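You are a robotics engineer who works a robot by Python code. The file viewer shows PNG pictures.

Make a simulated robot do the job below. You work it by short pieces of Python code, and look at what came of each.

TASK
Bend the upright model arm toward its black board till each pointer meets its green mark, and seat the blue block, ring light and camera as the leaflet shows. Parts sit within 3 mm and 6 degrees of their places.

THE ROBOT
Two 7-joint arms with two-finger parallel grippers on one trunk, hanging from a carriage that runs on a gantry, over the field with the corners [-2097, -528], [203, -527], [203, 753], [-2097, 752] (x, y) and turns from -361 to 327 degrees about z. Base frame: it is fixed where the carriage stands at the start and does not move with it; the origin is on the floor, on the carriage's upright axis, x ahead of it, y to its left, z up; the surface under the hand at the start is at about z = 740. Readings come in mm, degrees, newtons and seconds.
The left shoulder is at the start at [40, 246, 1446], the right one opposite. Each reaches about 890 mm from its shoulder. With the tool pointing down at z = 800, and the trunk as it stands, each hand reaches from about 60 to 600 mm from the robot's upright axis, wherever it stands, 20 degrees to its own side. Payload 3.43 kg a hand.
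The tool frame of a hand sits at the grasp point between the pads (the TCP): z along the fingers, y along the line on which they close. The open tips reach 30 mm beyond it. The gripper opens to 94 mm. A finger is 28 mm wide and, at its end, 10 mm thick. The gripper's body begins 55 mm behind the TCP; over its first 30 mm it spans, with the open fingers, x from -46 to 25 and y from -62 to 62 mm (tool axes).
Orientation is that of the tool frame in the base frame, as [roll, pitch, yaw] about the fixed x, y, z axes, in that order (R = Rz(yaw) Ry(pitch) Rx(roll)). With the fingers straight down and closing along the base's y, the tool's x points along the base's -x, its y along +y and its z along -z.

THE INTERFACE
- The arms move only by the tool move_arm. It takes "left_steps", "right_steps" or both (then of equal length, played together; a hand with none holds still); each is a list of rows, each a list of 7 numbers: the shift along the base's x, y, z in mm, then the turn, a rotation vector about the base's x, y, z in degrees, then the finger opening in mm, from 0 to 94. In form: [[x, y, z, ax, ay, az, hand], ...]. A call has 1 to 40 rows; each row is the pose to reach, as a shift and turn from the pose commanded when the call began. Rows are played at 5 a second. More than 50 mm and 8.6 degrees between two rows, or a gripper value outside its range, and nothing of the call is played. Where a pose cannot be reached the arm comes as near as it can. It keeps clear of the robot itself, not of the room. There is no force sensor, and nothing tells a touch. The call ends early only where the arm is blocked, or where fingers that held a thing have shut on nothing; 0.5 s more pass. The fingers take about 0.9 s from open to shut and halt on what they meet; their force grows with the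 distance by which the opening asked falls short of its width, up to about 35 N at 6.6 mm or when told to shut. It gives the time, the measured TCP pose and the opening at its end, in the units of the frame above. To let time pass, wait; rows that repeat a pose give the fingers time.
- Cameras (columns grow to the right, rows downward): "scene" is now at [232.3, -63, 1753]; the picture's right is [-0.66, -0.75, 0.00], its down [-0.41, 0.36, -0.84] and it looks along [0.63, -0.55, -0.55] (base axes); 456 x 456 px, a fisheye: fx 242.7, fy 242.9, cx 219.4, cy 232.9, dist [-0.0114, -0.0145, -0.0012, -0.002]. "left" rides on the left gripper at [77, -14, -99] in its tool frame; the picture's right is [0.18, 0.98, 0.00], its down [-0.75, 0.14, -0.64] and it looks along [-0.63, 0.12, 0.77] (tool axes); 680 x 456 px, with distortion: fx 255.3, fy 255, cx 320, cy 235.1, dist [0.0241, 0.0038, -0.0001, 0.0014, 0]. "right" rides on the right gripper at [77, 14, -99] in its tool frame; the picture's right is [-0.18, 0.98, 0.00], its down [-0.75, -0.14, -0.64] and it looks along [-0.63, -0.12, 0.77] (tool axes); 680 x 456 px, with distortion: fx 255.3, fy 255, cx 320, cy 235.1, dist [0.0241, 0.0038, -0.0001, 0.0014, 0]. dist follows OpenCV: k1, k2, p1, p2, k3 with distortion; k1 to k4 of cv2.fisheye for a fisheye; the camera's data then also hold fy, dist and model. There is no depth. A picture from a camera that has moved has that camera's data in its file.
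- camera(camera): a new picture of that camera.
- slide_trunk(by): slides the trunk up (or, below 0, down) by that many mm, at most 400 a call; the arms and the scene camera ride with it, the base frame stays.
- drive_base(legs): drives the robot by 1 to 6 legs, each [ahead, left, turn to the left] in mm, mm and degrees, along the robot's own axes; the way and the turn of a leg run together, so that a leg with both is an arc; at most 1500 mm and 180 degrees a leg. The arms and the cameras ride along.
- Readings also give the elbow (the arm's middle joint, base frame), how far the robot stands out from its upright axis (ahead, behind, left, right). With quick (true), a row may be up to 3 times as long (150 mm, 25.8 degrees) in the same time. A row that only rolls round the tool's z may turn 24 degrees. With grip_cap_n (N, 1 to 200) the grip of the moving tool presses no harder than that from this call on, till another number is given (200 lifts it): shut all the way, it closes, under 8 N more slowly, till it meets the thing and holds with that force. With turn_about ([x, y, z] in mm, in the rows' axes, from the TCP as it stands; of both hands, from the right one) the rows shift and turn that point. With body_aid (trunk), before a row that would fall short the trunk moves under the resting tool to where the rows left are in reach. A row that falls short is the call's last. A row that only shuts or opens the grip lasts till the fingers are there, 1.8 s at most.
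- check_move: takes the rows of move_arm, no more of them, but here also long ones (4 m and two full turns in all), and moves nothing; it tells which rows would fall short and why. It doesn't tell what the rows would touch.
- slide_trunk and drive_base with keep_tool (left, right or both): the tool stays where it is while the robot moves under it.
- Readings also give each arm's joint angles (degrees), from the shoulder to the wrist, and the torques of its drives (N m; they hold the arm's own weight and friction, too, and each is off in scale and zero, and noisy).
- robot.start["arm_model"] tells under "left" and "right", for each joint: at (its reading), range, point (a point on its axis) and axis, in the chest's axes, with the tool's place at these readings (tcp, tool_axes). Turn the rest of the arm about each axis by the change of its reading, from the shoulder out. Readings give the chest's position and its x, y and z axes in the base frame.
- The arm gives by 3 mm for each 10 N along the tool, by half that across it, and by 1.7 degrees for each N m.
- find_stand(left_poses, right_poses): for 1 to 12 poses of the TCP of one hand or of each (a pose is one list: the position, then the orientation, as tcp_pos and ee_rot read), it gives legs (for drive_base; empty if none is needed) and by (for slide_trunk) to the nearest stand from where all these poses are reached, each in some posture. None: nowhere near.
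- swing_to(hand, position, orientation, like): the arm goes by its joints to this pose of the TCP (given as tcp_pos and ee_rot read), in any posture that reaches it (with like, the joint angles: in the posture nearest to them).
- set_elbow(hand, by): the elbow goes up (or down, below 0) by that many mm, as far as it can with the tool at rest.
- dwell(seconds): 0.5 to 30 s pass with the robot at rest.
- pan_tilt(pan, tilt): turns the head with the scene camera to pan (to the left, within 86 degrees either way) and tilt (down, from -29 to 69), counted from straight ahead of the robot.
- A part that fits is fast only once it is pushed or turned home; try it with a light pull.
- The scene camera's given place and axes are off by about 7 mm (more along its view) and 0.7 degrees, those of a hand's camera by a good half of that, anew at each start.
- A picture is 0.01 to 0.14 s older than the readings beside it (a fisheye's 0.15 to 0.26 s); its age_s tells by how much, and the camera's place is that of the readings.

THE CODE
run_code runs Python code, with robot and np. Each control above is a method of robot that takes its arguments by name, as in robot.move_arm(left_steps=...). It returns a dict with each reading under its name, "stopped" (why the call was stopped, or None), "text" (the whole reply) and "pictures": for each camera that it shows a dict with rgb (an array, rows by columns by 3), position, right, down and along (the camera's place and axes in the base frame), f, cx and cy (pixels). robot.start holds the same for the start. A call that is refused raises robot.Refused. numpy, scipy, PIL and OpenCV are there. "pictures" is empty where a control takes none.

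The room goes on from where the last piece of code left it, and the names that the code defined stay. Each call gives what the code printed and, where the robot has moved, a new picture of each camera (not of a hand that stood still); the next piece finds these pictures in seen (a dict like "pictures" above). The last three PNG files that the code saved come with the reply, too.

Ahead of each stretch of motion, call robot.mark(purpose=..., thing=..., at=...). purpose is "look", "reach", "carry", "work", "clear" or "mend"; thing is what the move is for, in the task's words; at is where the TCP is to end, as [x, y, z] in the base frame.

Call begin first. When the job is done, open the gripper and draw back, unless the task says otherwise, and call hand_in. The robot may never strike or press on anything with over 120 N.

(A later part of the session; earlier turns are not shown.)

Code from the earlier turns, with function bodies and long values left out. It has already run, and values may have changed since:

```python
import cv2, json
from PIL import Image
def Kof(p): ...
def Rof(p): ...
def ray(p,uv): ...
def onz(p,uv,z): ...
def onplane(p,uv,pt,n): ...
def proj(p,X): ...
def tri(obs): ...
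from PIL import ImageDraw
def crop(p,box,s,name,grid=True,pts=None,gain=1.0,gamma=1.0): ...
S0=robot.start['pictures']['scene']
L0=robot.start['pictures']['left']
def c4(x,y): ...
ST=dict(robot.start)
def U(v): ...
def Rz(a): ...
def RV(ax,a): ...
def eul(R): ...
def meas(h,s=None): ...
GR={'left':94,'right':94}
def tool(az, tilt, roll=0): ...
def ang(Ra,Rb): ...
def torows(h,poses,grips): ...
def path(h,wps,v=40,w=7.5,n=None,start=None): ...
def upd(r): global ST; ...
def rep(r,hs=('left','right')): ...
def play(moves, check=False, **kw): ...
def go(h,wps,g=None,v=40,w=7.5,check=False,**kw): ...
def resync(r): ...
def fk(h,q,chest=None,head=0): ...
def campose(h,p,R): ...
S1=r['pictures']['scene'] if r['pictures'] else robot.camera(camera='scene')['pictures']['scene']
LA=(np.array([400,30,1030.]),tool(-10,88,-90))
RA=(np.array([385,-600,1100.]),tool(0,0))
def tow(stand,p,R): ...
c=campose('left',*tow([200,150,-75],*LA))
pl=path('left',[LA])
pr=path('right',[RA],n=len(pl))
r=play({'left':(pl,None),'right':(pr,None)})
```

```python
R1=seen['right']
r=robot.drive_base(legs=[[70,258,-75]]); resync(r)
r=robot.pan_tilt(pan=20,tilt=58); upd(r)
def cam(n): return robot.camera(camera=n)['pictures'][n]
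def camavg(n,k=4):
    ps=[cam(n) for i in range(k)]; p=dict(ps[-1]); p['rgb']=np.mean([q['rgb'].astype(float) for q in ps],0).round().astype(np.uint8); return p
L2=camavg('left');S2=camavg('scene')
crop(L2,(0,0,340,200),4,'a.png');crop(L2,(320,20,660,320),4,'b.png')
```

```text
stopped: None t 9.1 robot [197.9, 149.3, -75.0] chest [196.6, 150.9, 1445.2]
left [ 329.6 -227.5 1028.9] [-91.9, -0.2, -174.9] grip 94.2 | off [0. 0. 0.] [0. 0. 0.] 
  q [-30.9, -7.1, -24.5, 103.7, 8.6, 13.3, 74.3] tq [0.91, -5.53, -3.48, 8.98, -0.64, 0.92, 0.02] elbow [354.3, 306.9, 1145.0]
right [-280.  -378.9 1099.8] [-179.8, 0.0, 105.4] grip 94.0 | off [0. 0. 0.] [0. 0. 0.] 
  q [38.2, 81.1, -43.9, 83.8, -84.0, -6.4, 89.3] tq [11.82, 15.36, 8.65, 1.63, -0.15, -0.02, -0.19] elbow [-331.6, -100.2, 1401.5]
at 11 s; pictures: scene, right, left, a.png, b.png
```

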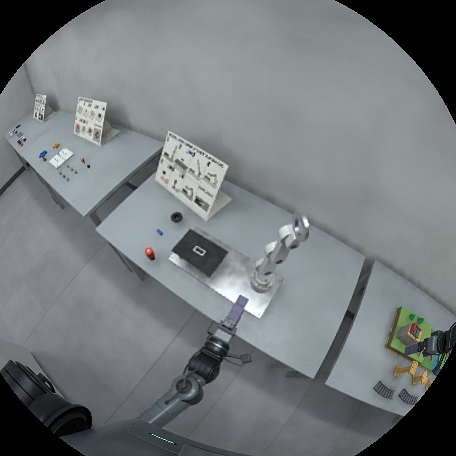

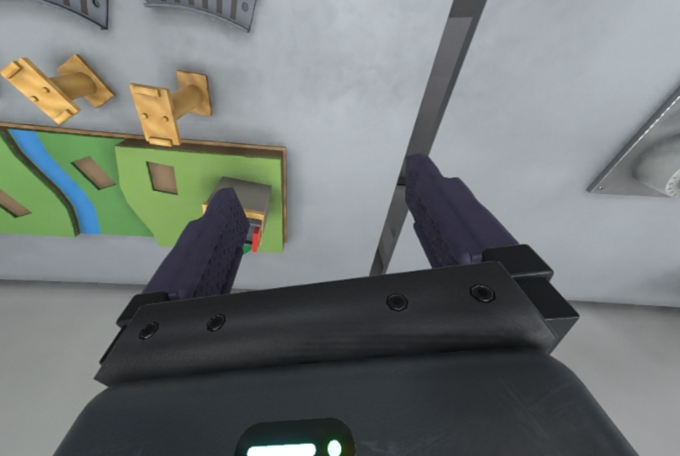

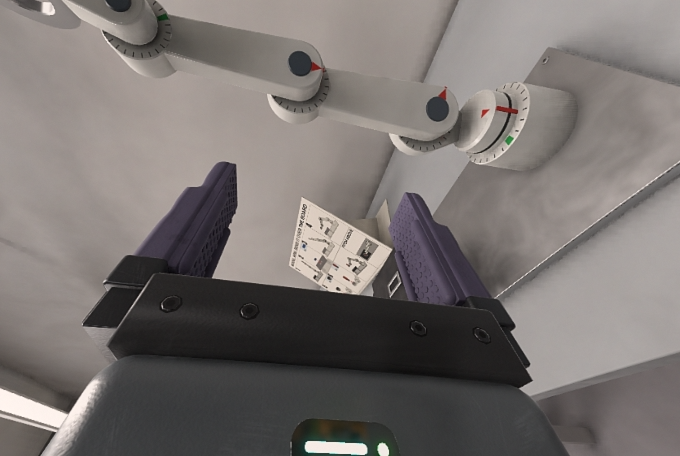

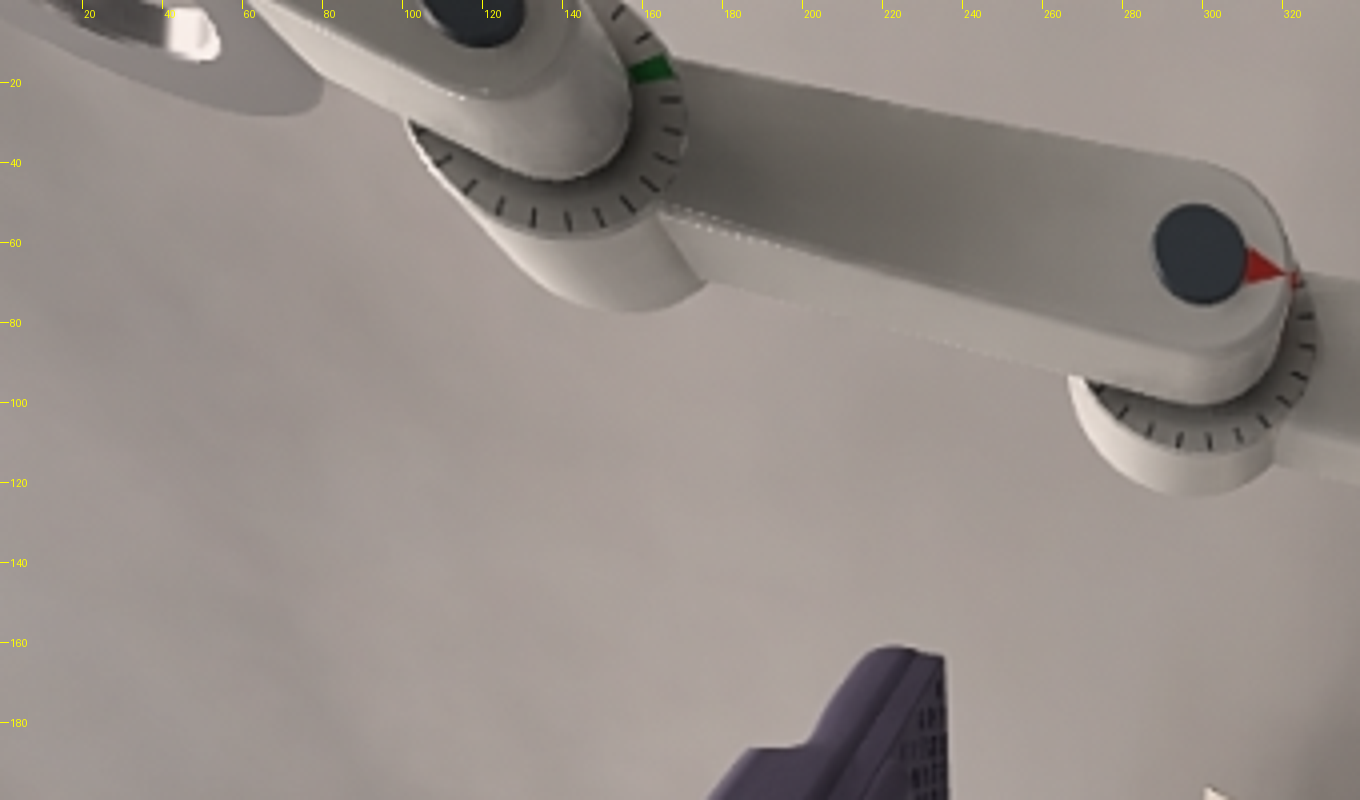

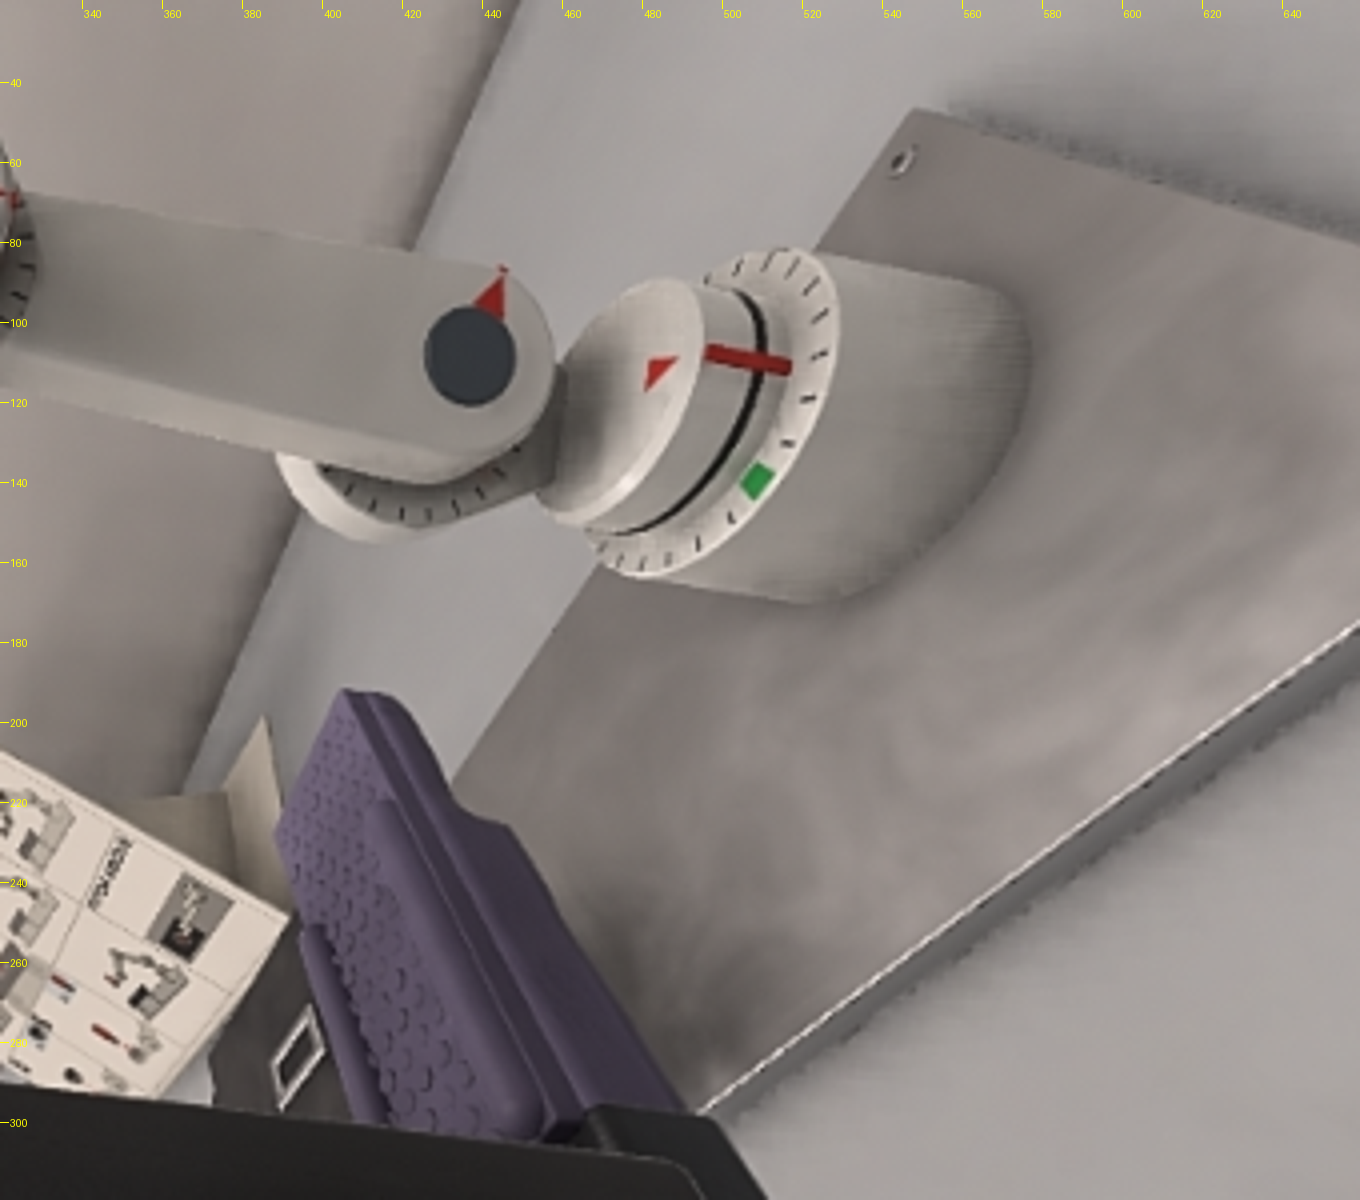

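```python
R2=camavg('right')
def ortho(p,org,ex,ey,xr,yr,s,name=None,gain=1,gamma=1,marks=None,step=None,ret=False):
    ex=U(ex);ey=U(ey)
    xs=np.arange(xr[0],xr[1],1/s);ys=np.arange(yr[1],yr[0],-1/s)
    X,Y=np.meshgrid(xs,ys);P=np.array(org,float)+X[...,None]*ex+Y[...,None]*ey
    uv=fproj(p,P.reshape(-1,3)).reshape(*X.shape,2).astype(np.float32)
    a=cv2.remap(p['rgb'],uv[...,0],uv[...,1],cv2.INTER_CUBIC)
    if gain!=1 or gamma!=1: a=np.clip(255*gain*(a/255.)**gamma,0,255).astype(np.uint8)
    im=Image.fromarray(a);d=ImageDraw.Draw(im)
    st=step or (10 if xr[1]-xr[0]<=160 else 20 if xr[1]-xr[0]<=400 else 50)
    for x in np.arange(np.ceil(xr[0]/st)*st,xr[1],st):
        u=(x-xr[0])*s;d.line([u,0,u,8],fill=(255,255,0));d.text((u+2,8),'%g'%x,fill=(255,255,0))
    for y in np.arange(np.ceil(yr[0]/st)*st,yr[1],st):
        v=(yr[1]-y)*s;d.line([0,v,8,v],fill=(255,255,0));d.text((10,v-5),'%g'%y,fill=(255,255,0))
    if marks is not None:
        for x,y in marks:
            u=(x-xr[0])*s;v=(yr[1]-y)*s;d.ellipse([u-1,v-1,u+1,v+1],fill=(255,0,255))
    if name: im.save(name)
    if ret: return im
def fproj(p,X):
    c=(np.atleast_2d(X)-p['position'])@Rof(p);k=np.array(p['dist'],float)
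    if p['model']=='fisheye':
        r=np.hypot(c[:,0],c[:,1])+1e-9;th=np.arctan2(r,c[:,2]);td=th*(1+k[0]*th**2+k[1]*th**4+k[2]*th**6+k[3]*th**8)
        x=c[:,0]/r*td;y=c[:,1]/r*td
    else:
        z=np.maximum(c[:,2],1e-3);a=c[:,0]/z;b=c[:,1]/z;r2=a*a+b*b;f=1+k[0]*r2+k[1]*r2**2+k[4]*r2**3
        x=a*f+2*k[2]*a*b+k[3]*(r2+2*a*a);y=b*f+k[2]*(r2+2*b*b)+2*k[3]*a*b
    return np.c_[p['f']*x+p['cx'],p['fy']*y+p['cy']]
crop(S2,(235,205,325,305),10,'a.png')
ortho(L2,[725,-589,740],[-422,64,0],[-0.05,-0.33,0.94],(-450,30),(-20,340),2.6,'b.png')
crop(R2,(560,80,680,220),6,'c.png')
```

```text
at 11 s; pictures: a.png, b.png, c.png
```

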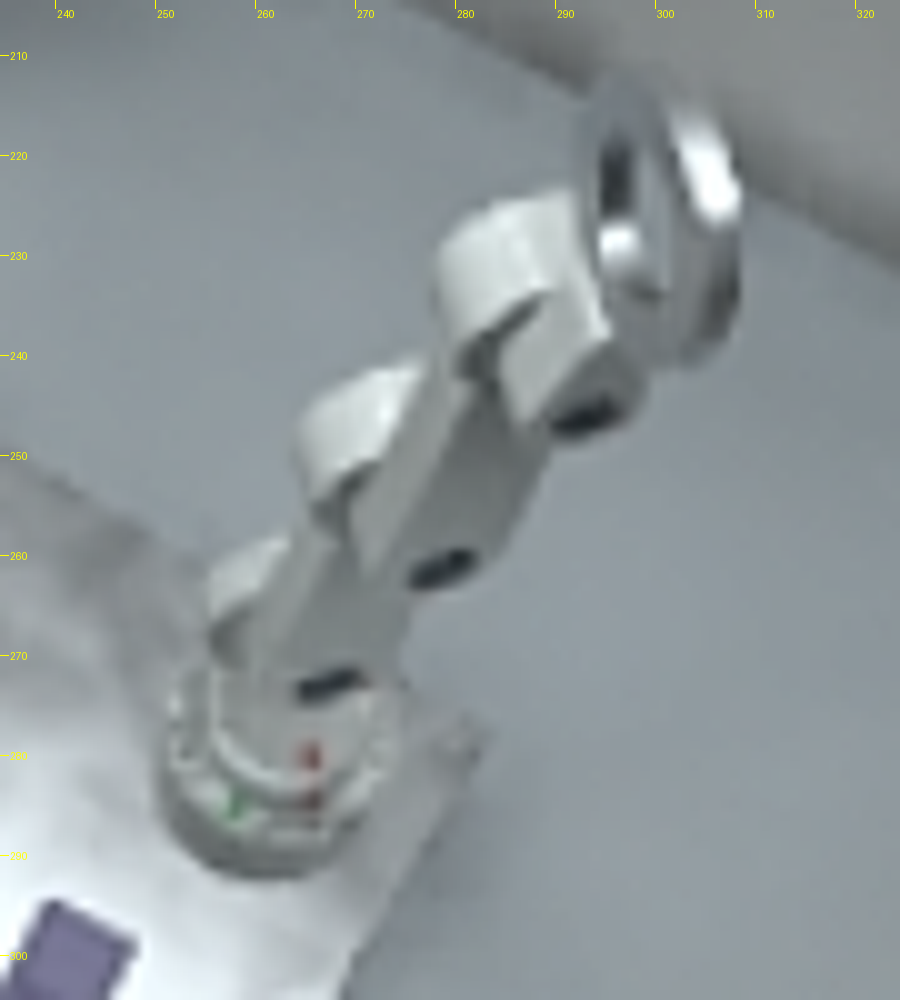

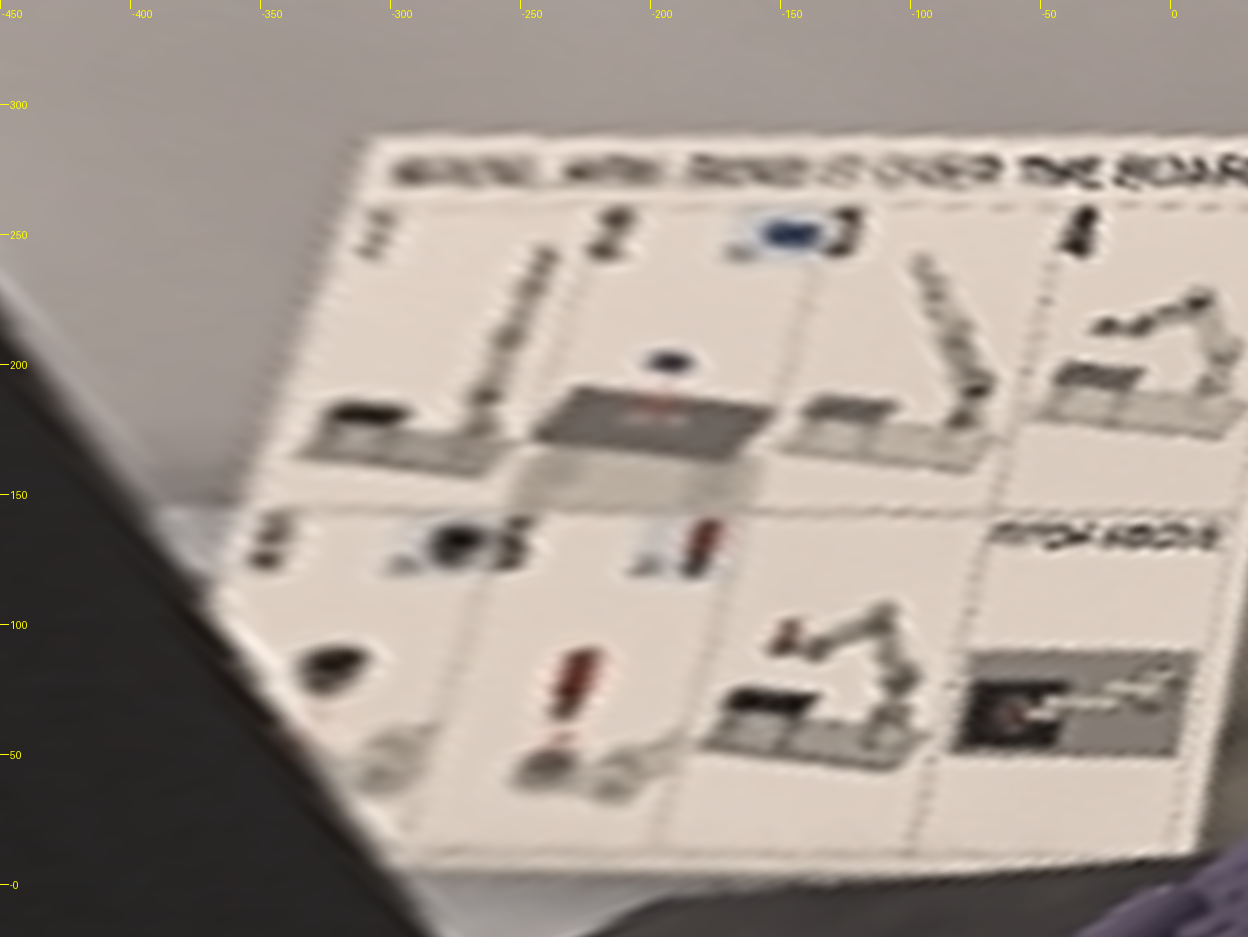

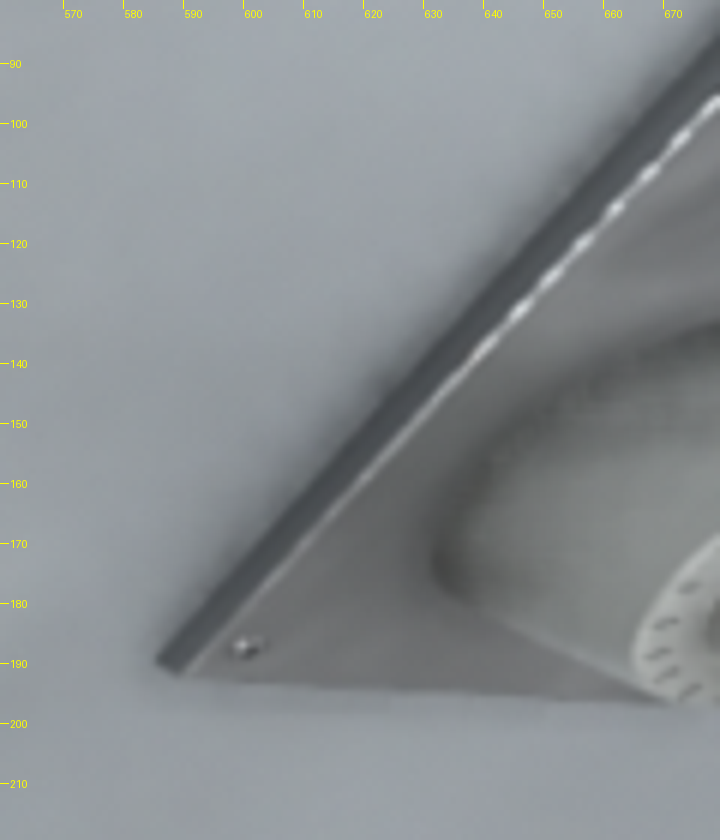

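```python
def ca(x,y): return (x/4-.5,y/4-.5)
def cb(x,y): return (320+x/4-.5,20+y/4-.5)
def cs(x,y): return (235+x/10-.5,205+y/10-.5)
F={'j2':[(S0,(280.9,382.2)),(S1,(182.7,276.7)),(S2,cs(328,685)),(L2,cb(470,357))],
'j3':[(S0,(291.8,372)),(S1,(181,261.8)),(S2,cs(443,569)),(L2,ca(1199,254))],
'j4':[(S0,(305.6,358.3)),(S1,(179.7,242.5)),(S2,cs(585,417)),(L2,ca(472,-3))],
'green':[(S0,(270,393)),(S1,(181.8,291.5)),(S2,cs(237,803)),(L2,cb(757,481))],
'red':[(S0,(278.4,389.2)),(S1,(185.4,283.5)),(S2,cs(311,755)),(L2,cb(657,369))],
'corner':[(S0,c4(714,716)),(L2,cb(915,108)),(R2,(589.5,192))],
'screw':[(S0,(294.7,389.5)),(L2,cb(900,161)),(R2,(601,187.3))],
'board':[(S0,c4(402,565)),(S1,(116.5,285.3)),(L0,(71,215.3)),(L2,cb(298,1058))]}
for k,o in F.items(): print(k,tri(o))
crop(L2,(455,72,540,172),11,'a.png')
crop(L2,(255,35,345,130),11,'b.png')
crop(R1,(370,0,680,110),4,'c.png',gamma=2)
```

```text
j2 (array([ 330.4, -446.7,  888.4]), [1.2, 1.9, 4.0, 4.2])
j3 (array([ 310.2, -424.9, 1051. ]), [0.8, 1.5, 3.2, 3.8])
j4 (array([ 292.6, -407.7, 1191.8]), [1.3, 1.2, 3.3, 2.6])
green (array([ 340.3, -418.5,  804.4]), [0.7, 2.7, 4.2, 4.4])
red (array([ 323.7, -440.2,  837.7]), [0.6, 1.9, 4.4, 5.3])
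corner (array([ 263.5, -529.7,  748.8]), [7.8, 5.2, 6.5])
screw (array([ 273.2, -516.4,  751.6]), [5.9, 3.5, 5.9])
board (array([ 616.6, -402.3,  829.9]), [1.0, 3.0, 2.3, 2.4])
at 11 s; pictures: a.png, b.png, c.png
```

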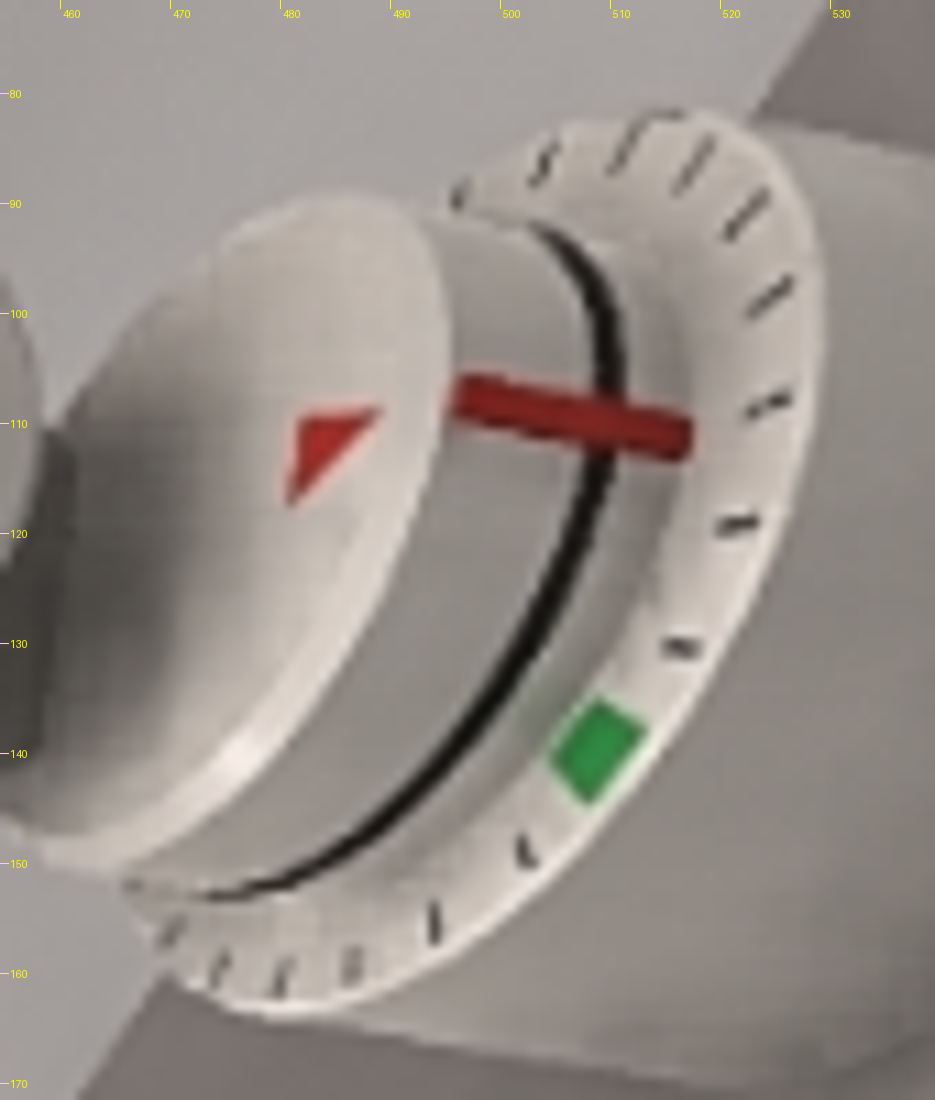

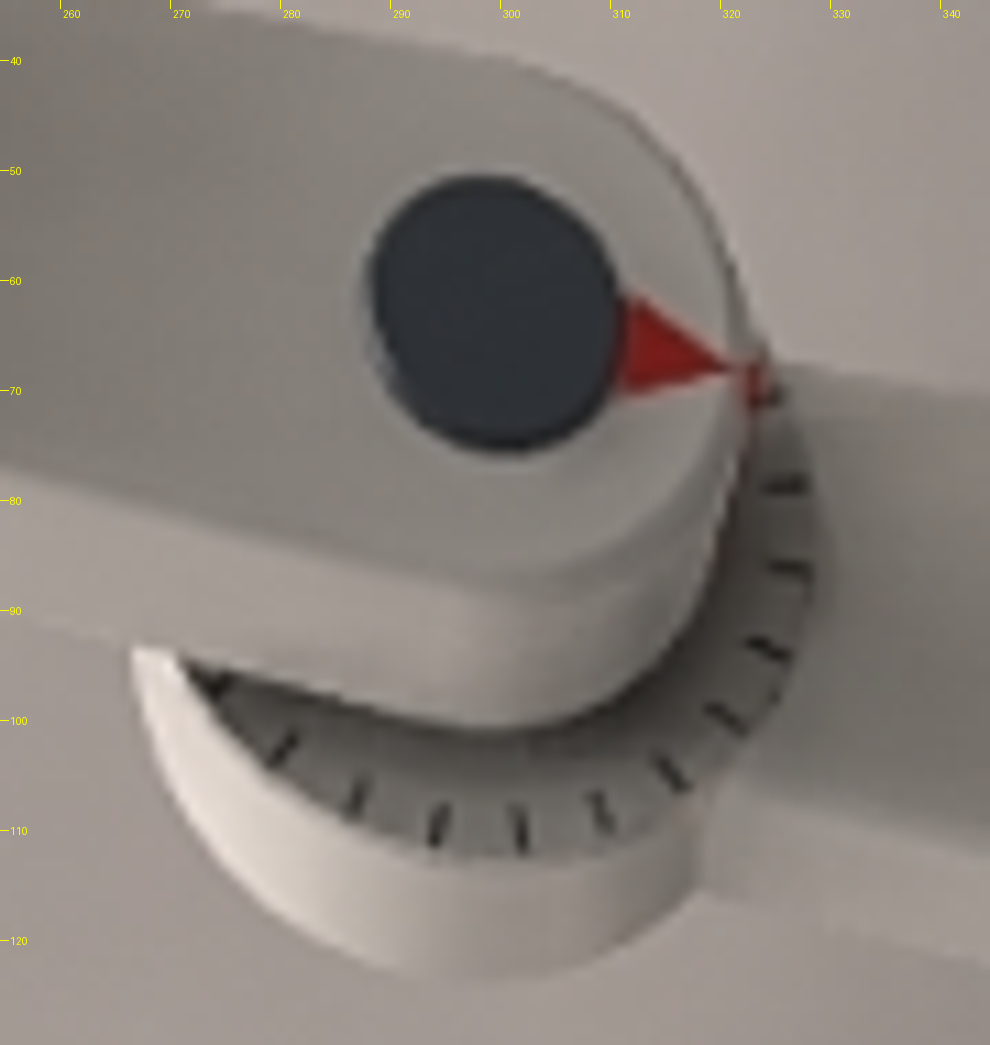

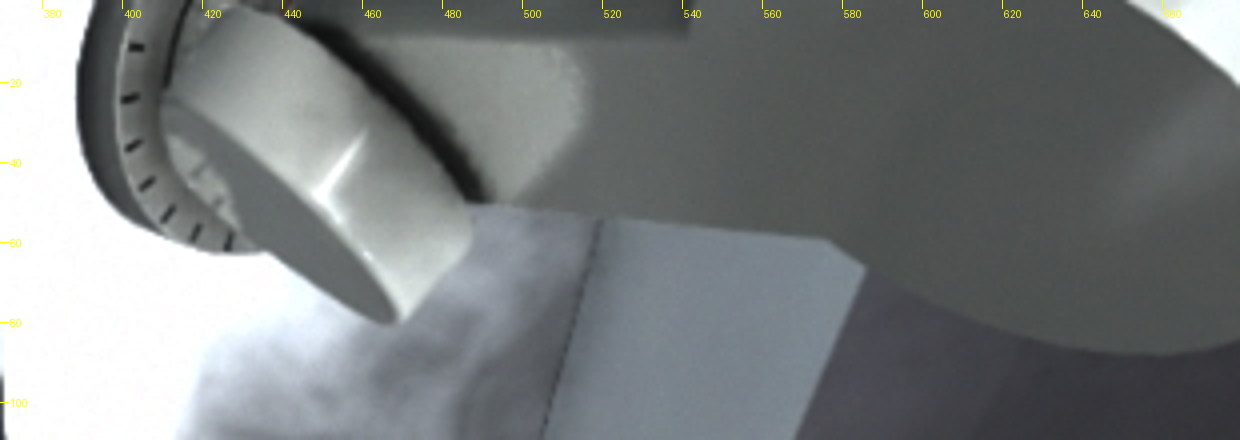

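```python
M=dict(b=np.array([340,-461.]),z2=888,L2=160,L3=140)
def model(q1,q2,q3,q4,M=M):
    n=np.array([np.cos(np.radians(q1)),np.sin(np.radians(q1)),0]);f=np.array([n[1],-n[0],0]);z=np.array([0,0,1.])
    u=lambda a:np.sin(np.radians(a))*f+np.cos(np.radians(a))*z
    P2=np.r_[M['b'],M['z2']];P3=P2+M['L2']*u(q2);P4=P3+M['L3']*u(q2+q3)
    return dict(n=n,f=f,P2=P2,P3=P3,P4=P4,u2=u(q2),u3=u(q2+q3),u4=u(q2+q3+q4))
def g4(q,s=15,d=75,sg=-1):
    m=model(*q);x=sg*m['u4'];z=-m['n'];return m['P4']+s*m['u4']+d*m['n'],np.c_[x,np.cross(z,x),z]
def P6(p,R): return [*map(float,p),*map(float,eul(R))]
bend=[P6(*g4(q)) for q in[(132,0,0,0),(90,30,0,0),(90,30,85,-25)]]
blk=[P6([870,-400,772],tool(0,0)),P6([617,-402,860],tool(0,0))]
prt=[P6([858,-517,780],tool(-60,0)),P6([617,-402,1010],tool(-60,0)),P6([810,-275,820],tool(-60,0)),P6([617,-402,1120],tool(-60,0))]
for n,ps in [('all',bend+blk+prt),('bend',bend),('blk',blk),('blk+bend',blk+bend),('prt',prt),('blk+prt',blk+prt),('late',blk+prt+bend[1:])]:
    r=robot.find_stand(left_poses=ps); print(n,r['text'] if r else r)
```

```text
code12:11: UserWarning: Gimbal lock detected. Setting third angle to zero since it is not possible to uniquely determine all angles.
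  bend=[P6(*g4(q)) for q in[(132,0,0,0),(90,30,0,0),(90,30,85,-25)]]
all legs: None
by: None
bend legs: [[-17.6, 10.3, 0.0]]
by: -100.0
blk legs: [[255.6, -64.0, 0.0]]
by: -300.0
blk+bend legs: [[-55.6, 20.6, 0.0], [0.0, 0.0, -60.0]]
by: -400.0
prt legs: [[331.5, -84.7, 0.0]]
by: -300.0
blk+prt legs: [[331.5, -84.7, 0.0]]
by: -300.0
late legs: [[375.0, -300.0, 0.0], [0.0, 0.0, -15.0]]
by: -400.0
at 11 s; pictures: scene
```

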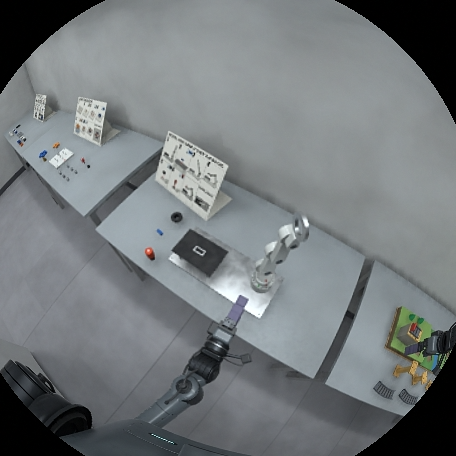

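```python
import warnings; warnings.filterwarnings('ignore')
def stand_now(): return [*ST['robot x, y, heading'],ST['chest position'][2]]
def emu(stand,pose):
    # pose given in the world for a future stand -> same pose relative to the robot as it stands now
    s=stand_now();p,R=pose;C=Rz(s[2]-stand[2])
    return C@(np.array(p,float)-[stand[0],stand[1],stand[3]])+[s[0],s[1],s[3]],C@R
SA=[198,-60,-78,1335];SB=[198,-60,-78,1435]
def g2(q,s=105,back=0,sg=-1):
    m=model(*q);x=sg*m['u2'];z=np.cross(m['n'],m['u2']);return m['P2']+s*m['u2']-back*z,np.c_[x,np.cross(z,x),z]
LB=(np.array([870,-440,950.]),tool(-55,48)); RB=(np.array([70,-490,990.]),tool(10,68))
def chk(h,poses): 
    r=robot.check_move(**{h+'_steps':torows(h,poses,[GR[h]]*len(poses))});print(h,r['text'])
chk('left',[emu(SA,LB),emu(SA,([870,-400,880],tool(0,0))),emu(SA,([870,-400,772],tool(0,0))),emu(SA,([800,-400,900],tool(0,0))),emu(SA,([617,-402,860],tool(0,0))),emu(SB,([617,-402,960],tool(0,0))),emu(SB,([410,-290,1000],tool(-105,88,-90))),emu(SB,g4((90,30,0,0),d=140)),emu(SB,g4((90,30,0,0))),emu(SB,g4((90,30,45,0))),emu(SB,g4((90,30,85,0))),emu(SB,g4((90,30,85,-25)))])
chk('right',[emu(SA,RB),emu(SB,g2((132,0,0,0),back=90)),emu(SB,g2((132,0,0,0))),emu(SB,g2((90,0,0,0))),emu(SB,g2((90,30,0,0))),emu(SB,g2((90,30,0,0),back=100))])
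```

```text
left left hand would fall short: row 7, 8, 9, 10, 11, 12 (row 7: the arm would meet the robot's body; short by 229.0 mm and 85.0 degrees; another posture of the arm reaches the last pose; with body_aid the robot looks for a place from which the rows are in reach)
right every row is in reach
at 11 s; pictures: scene
```

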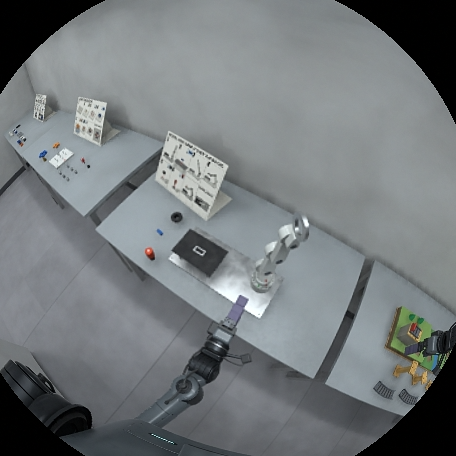

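```python
for SB in ([198,40,-68,1335],[198,60,-65,1335],[198,0,-72,1335],[198,-60,-78,1435]):
    print('SB',SB)
    pre=[emu(SA,LB),emu(SA,([870,-400,772],tool(0,0))),emu(SA,([617,-402,860],tool(0,0))),emu(SA,([617,-402,960],tool(0,0)))]
    post=[emu(SB,g4((90,30,0,0),d=140)),emu(SB,g4((90,30,0,0))),emu(SB,g4((90,30,45,0))),emu(SB,g4((90,30,85,0))),emu(SB,g4((90,30,85,-25)))]
    for ob in [([410,-290,1000],tool(-105,88,-90)),([370,-300,980],tool(-100,62,0)),([400,-300,1000],tool(-100,70,-45))]:
        chk('left',pre+[emu(SB,ob)]+post)
    chk('right',[emu(SA,RB),emu(SB,g2((132,0,0,0),back=90)),emu(SB,g2((132,0,0,0))),emu(SB,g2((90,0,0,0))),emu(SB,g2((90,30,0,0))),emu(SB,g2((90,30,0,0),back=100))])
```

```text
SB [198, 40, -68, 1335]
left left hand would fall short: row 4, 5, 6, 7, 8, 9, 10 (row 4: the arm would meet the robot's body; short by 86.0 mm and 0.0 degrees; another posture of the arm reaches the last pose; with body_aid the robot looks for a place from which the rows are in reach)
left left hand would fall short: row 4 (row 4: the arm would meet the robot's body; short by 86.0 mm and 0.0 degrees; another posture of the arm reaches the last pose; with body_aid the robot looks for a place from which the rows are in reach)
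left left hand would fall short: row 4, 5, 6, 7, 8, 9, 10 (row 4: the arm would meet the robot's body; short by 86.0 mm and 0.0 degrees; another posture of the arm reaches the last pose; with body_aid the robot looks for a place from which the rows are in reach)
right every row is in reach
SB [198, 60, -65, 1335]
left left hand would fall short: row 4, 5, 6, 7, 8, 9, 10 (row 4: the arm would meet the robot's body; short by 86.0 mm and 0.0 degrees; another posture of the arm reaches the last pose; with body_aid the robot looks for a place from which the rows are in reach)
left left hand would fall short: row 4 (row 4: the arm would meet the robot's body; short by 86.0 mm and 0.0 degrees; another posture of the arm reaches the last pose; with body_aid the robot looks for a place from which the rows are in reach)
left left hand would fall short: row 4, 5, 6, 7, 8, 9, 10 (row 4: the arm would meet the robot's body; short by 86.0 mm and 0.0 degrees; another posture of the arm reaches the last pose; with body_aid the robot looks for a place from which the rows are in reach)
right every row is in reach
SB [198, 0, -72, 1335]
left left hand would fall short: row 4, 5, 6, 7, 8, 9, 10 (row 4: the arm would meet the robot's body; short by 86.0 mm and 0.0 degrees; another posture of the arm reaches the last pose; with body_aid the robot looks for a place from which the rows are in reach)
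left left hand would fall short: row 4, 6 (row 4: the arm would meet the robot's body; short by 86.0 mm and 0.0 degrees; another posture of the arm reaches the last pose; with body_aid the robot looks for a place from which the rows are in reach)
left left hand would fall short: row 4, 5, 6, 7, 8, 9, 10 (row 4: the arm would meet the robot's body; short by 86.0 mm and 0.0 degrees; another posture of the arm reaches the last pose; with body_aid the robot looks for a place from which the rows are in reach)
right every row is in reach
SB [198, -60, -78, 1435]
left left hand would fall short: row 4, 5, 6, 7, 8, 9, 10 (row 4: the arm would meet the robot's body; short by 86.0 mm and 0.0 degrees; another posture of the arm reaches the last pose; with body_aid the robot looks for a place from which the rows are in reach)
left left hand would fall short: row 4 (row 4: the arm would meet the robot's body; short by 86.0 mm and 0.0 degrees; another posture of the arm reaches the last pose; with body_aid the robot looks for a place from which the rows are in reach)
left left hand would fall short: row 4, 5, 6, 7, 8, 9, 10 (row 4: the arm would meet the robot's body; short by 86.0 mm and 0.0 degrees; another posture of the arm reaches the last pose; with body_aid the robot looks for a place from which the rows are in reach)
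right every row is in reach
at 11 s; pictures: scene
```

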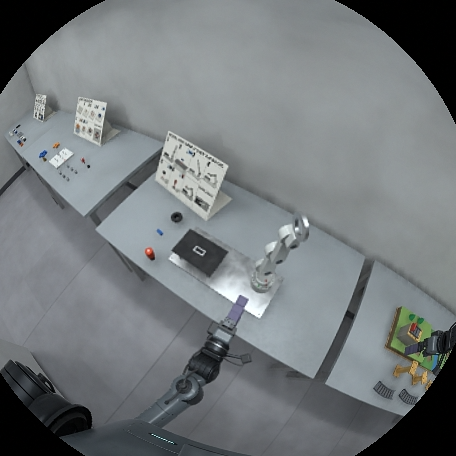

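```python
for S in ([198,0,-73,1230],[198,15,-73,1200],[198,-15,-75,1270]):
    print('S',S)
    E=lambda l:[emu(S,p) for p in l]
    pre=[LB,([870,-400,772],tool(0,0)),([800,-400,890],tool(0,0)),([617,-402,880],tool(0,0)),([617,-402,860],tool(0,0)),([600,-390,900],tool(-10,10))]
    post=[([370,-300,980],tool(-100,62,0)),g4((90,30,0,0),d=115),g4((90,30,0,0)),g4((90,30,45,0)),g4((90,30,85,0)),g4((90,30,85,-25))]
    prt=[([858,-517,780],tool(-55,45)),([617,-402,1050],tool(-55,45)),([810,-275,820],tool(-55,45)),([617,-402,1130],tool(-55,45))]
    chk('left',E(pre+post+prt))
    chk('right',E([RB,g2((132,0,0,0),back=90),g2((132,0,0,0)),g2((90,0,0,0)),g2((90,30,0,0)),g2((90,30,0,0),back=100)]))
```

```text
S [198, 0, -73, 1230]
left left hand would fall short: row 4, 5, 6, 7, 8, 9, 10, 11, 12, 14, 16 (row 4: joint 6 at its end (1 is at the shoulder); short by 138.0 mm and 0.0 degrees; another posture of the arm reaches the last pose; with body_aid the robot looks for a place from which the rows are in reach)
right every row is in reach
S [198, 15, -73, 1200]
left left hand would fall short: row 3, 4, 5, 6, 7, 8, 9, 10, 16 (row 3: joint 5, 7 at its end (1 is at the shoulder); short by 7.0 mm and 0.0 degrees; the last pose is in reach with the trunk moved by 50.0 mm; with body_aid the robot looks for a place from which the rows are in reach)
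right every row is in reach
S [198, -15, -75, 1270]
left left hand would fall short: row 7, 8, 9, 10, 11, 12, 13, 14, 16 (row 7: joint 4 at its end (1 is at the shoulder); short by 96.0 mm and 40.0 degrees; another posture of the arm reaches the last pose; with body_aid the robot looks for a place from which the rows are in reach)
right every row is in reach
at 11 s; pictures: scene
```

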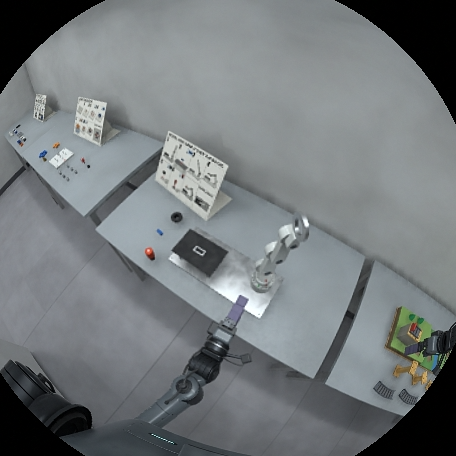

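```python
SA=[198,-100,-80,1355];SB=[198,30,-68,1355];SC=[198,-140,-80,1355]
EA=lambda l:[emu(SA,p) for p in l];EB=lambda l:[emu(SB,p) for p in l];EC=lambda l:[emu(SC,p) for p in l]
chk('left',EA(pre)+EB(post))
for t in (0,25,45):
    prt=[([858,-517,780],tool(-55,t)),([617,-402,1050],tool(-55,t)),([810,-275,820],tool(-55,t)),([617,-402,1130],tool(-55,t))]
    chk('left',EB(post)+EC(prt))
chk('right',EA([RB])+EB([g2((132,0,0,0),back=90),g2((132,0,0,0)),g2((90,0,0,0)),g2((90,30,0,0)),g2((90,30,0,0),back=100)]))
print(emu(SA,LB)[0],emu(SA,RB)[0])
```

```text
left left hand would fall short: row 4 (row 4: the arm would meet the robot's body; short by 23.0 mm and 0.0 degrees; another posture of the arm reaches the last pose; with body_aid the robot looks for a place from which the rows are in reach)
left every row is in reach
left left hand would fall short: row 10 (row 10: joint 4 at its end (1 is at the shoulder); short by 89.0 mm and 0.0 degrees; the last pose is in reach with the trunk moved by 100.0 mm; with body_aid the robot looks for a place from which the rows are in reach)
left left hand would fall short: row 8, 10 (row 8: joint 4 at its end (1 is at the shoulder); short by 29.0 mm and 0.0 degrees; the last pose is in reach with the trunk moved by 150.0 mm; with body_aid the robot looks for a place from which the rows are in reach)
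right every row is in reach
[ 897.2 -130.8 1040.2] [ 104.6 -250.4 1080.2]
at 11 s; pictures: scene
```

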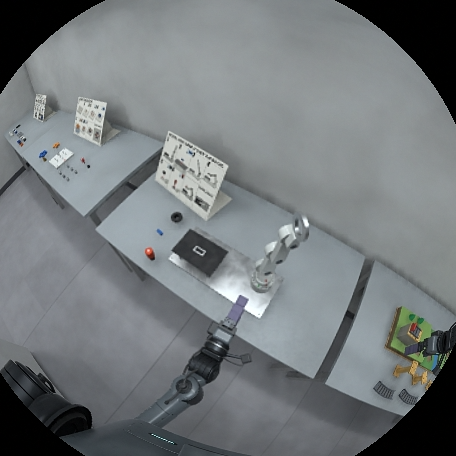

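```python
def leg(target):
    x,y,h=ST['robot x, y, heading'];th=np.radians(target[2]-h)
    d=(Rz(-h)@[target[0]-x,target[1]-y,0])
    if abs(th)>1e-4: d=Rz(-np.degrees(th)/2)@d*(th/2)/np.sin(th/2)
    return [float(d[0]),float(d[1]),float(np.degrees(th))]
robot.mark(purpose="reach",thing="blue block",at=[870,-440,950])
a=[emu(SA,LB)];b=[emu(SA,RB)]
n=max(len(path('left',a)),len(path('right',b)));print(n)
r=play({'left':(path('left',a,n=n),50),'right':(path('right',b,n=n),70)})
if not r['stopped']:
    r=robot.drive_base(legs=[leg(SA)]);resync(r)
    r=robot.slide_trunk(by=SA[3]-ST['chest position'][2]);resync(r)
L3=camavg('left');R3=camavg('right');S3=camavg('scene')
```

```text
17
stopped: None t 15.1 robot [198.1, 149.3, -75.0] chest [197.0, 150.8, 1445.0]
left [ 898.4 -131.3 1040.2] [-179.7, 48.2, 130.2] grip 49.6 | off [ 1.2 -0.5  0. ] [-0.3  0.  -0. ] 
  q [-26.1, 53.2, 16.1, 99.4, -21.4, -34.2, 72.0] tq [5.91, 14.24, 8.02, 5.12, 1.36, 0.0, 0.05] elbow [697.8, 307.5, 1257.2]
right [ 104.5 -248.6 1081.9] [179.7, 68.0, -165.2] grip 69.8 | off [-0.1  1.8  1.7] [0.1 0.  0.1] 
  q [26.4, 69.9, -57.9, 108.8, -35.5, 34.6, 30.3] tq [10.83, 11.11, 7.69, 5.19, 0.95, 0.8, -0.13] elbow [-305.3, -109.2, 1324.7]
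stopped: None t 17.2 robot [199.4, -93.3, -79.5] chest [198.3, -98.4, 1445.3]
left [ 872.4 -439.5 1039.8] [-179.5, 48.2, 125.4] grip 49.6 | off [0. 0. 0.] [0. 0. 0.] 
  q [-26.1, 53.2, 16.1, 99.5, -21.4, -34.2, 72.1] tq [5.96, 13.48, 8.23, 5.43, 1.44, 0.08, 0.02] elbow [711.9, 13.7, 1256.6]
right [  71.5 -489.3 1081.2] [179.5, 67.8, -170.3] grip 69.8 | off [0. 0. 0.] [0. 0. 0.] 
  q [26.3, 69.9, -57.9, 108.8, -35.5, 34.6, 30.4] tq [11.13, 11.9, 7.72, 4.91, 0.76, 0.9, -0.17] elbow [-324.1, -313.8, 1324.5]
stopped: None t 18.8 robot [199.4, -93.8, -79.5] chest [199.1, -99.0, 1354.6]
left [ 872.  -439.5  950.9] [-179.8, 48.2, 125.4] grip 49.6 | off [0. 0. 0.] [0. 0. 0.] 
  q [-26.1, 53.1, 16.0, 99.5, -21.4, -34.3, 72.0] tq [6.13, 14.08, 7.75, 5.21, 1.52, 0.2, -0.02] elbow [707.3, 12.9, 1165.7]
right [  70.4 -490.7  990.8] [179.5, 67.8, -170.3] grip 69.8 | off [0. 0. 0.] [0. 0. 0.] 
  q [26.1, 69.9, -57.6, 108.9, -35.7, 34.5, 30.3] tq [10.99, 11.11, 7.47, 4.71, 0.76, 0.95, -0.19] elbow [-328.7, -312.9, 1234.1]
at 19 s; pictures: scene, right, left
```

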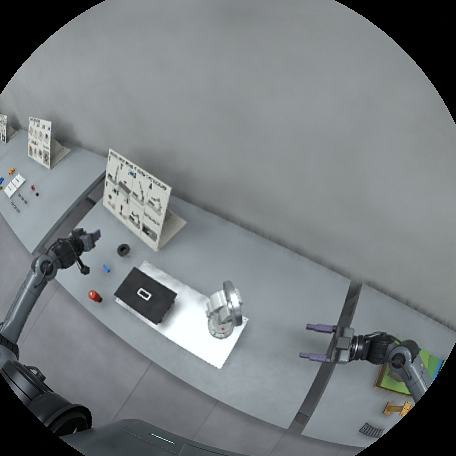

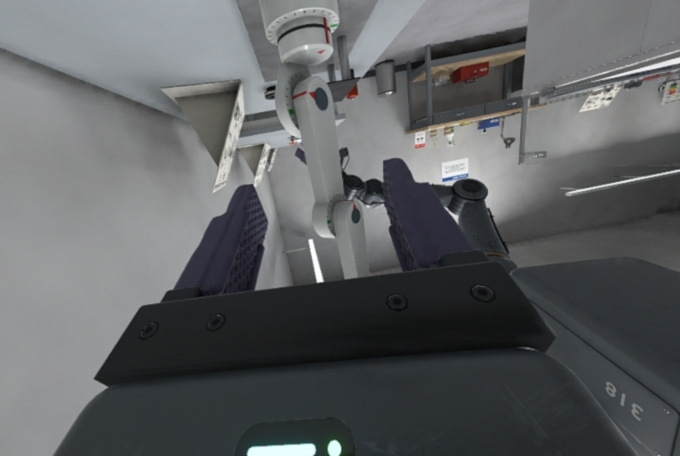

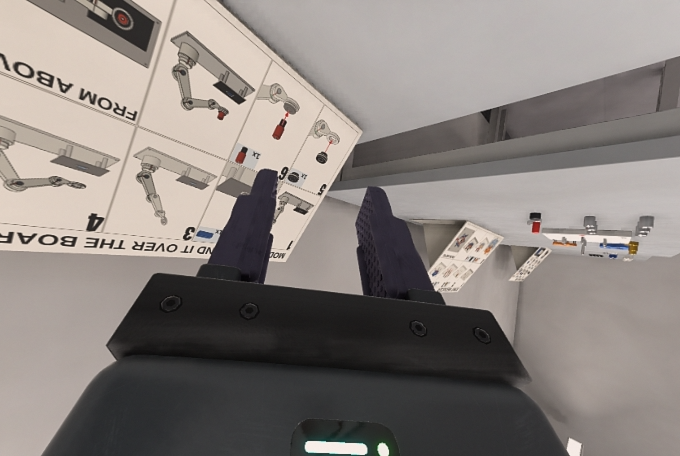

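```python
bl=tri([(L3,(362,131)),(L0,(74.3,326)),(S0,c4(297,266))]);br=tri([(L2,cb(290,916)),(L0,(22.5,216.5)),(S0,c4(458,460)),(S3,(157,250))])
tr=tri([(L2,(302.5,197)),(S0,c4(573,265)),(S3,(171,189))]);tl=tri([(L2,(289,265)),(S0,c4(376,93)),(S3,(109,149))])
print(bl,br,tr,tl)
ex=U(br[0]-bl[0]);ex[2]=0;ey=tr[0]-br[0];ey-=ex*np.dot(ey,ex)
ortho(L3,bl[0],ex,ey,(-5,410),(0,300),3.2,'a.png')
ortho(L3,bl[0],ex,ey,(0,210),(10,150),6,'b.png')
ortho(L0,bl[0],ex,ey,(0,310),(10,170),4,'c.png')
```

```text
(array([1147.2, -659.3,  734.1]), [5.0, 2.1, 5.3]) (array([ 722.9, -590.8,  742.7]), [8.9, 8.2, 2.7, 4.8]) (array([ 699. , -731.5, 1004.1]), [6.0, 3.8, 4.8]) (array([1116.1, -795.3, 1005.4]), [11.9, 5.1, 7.4])
at 19 s; pictures: a.png, b.png, c.png
```

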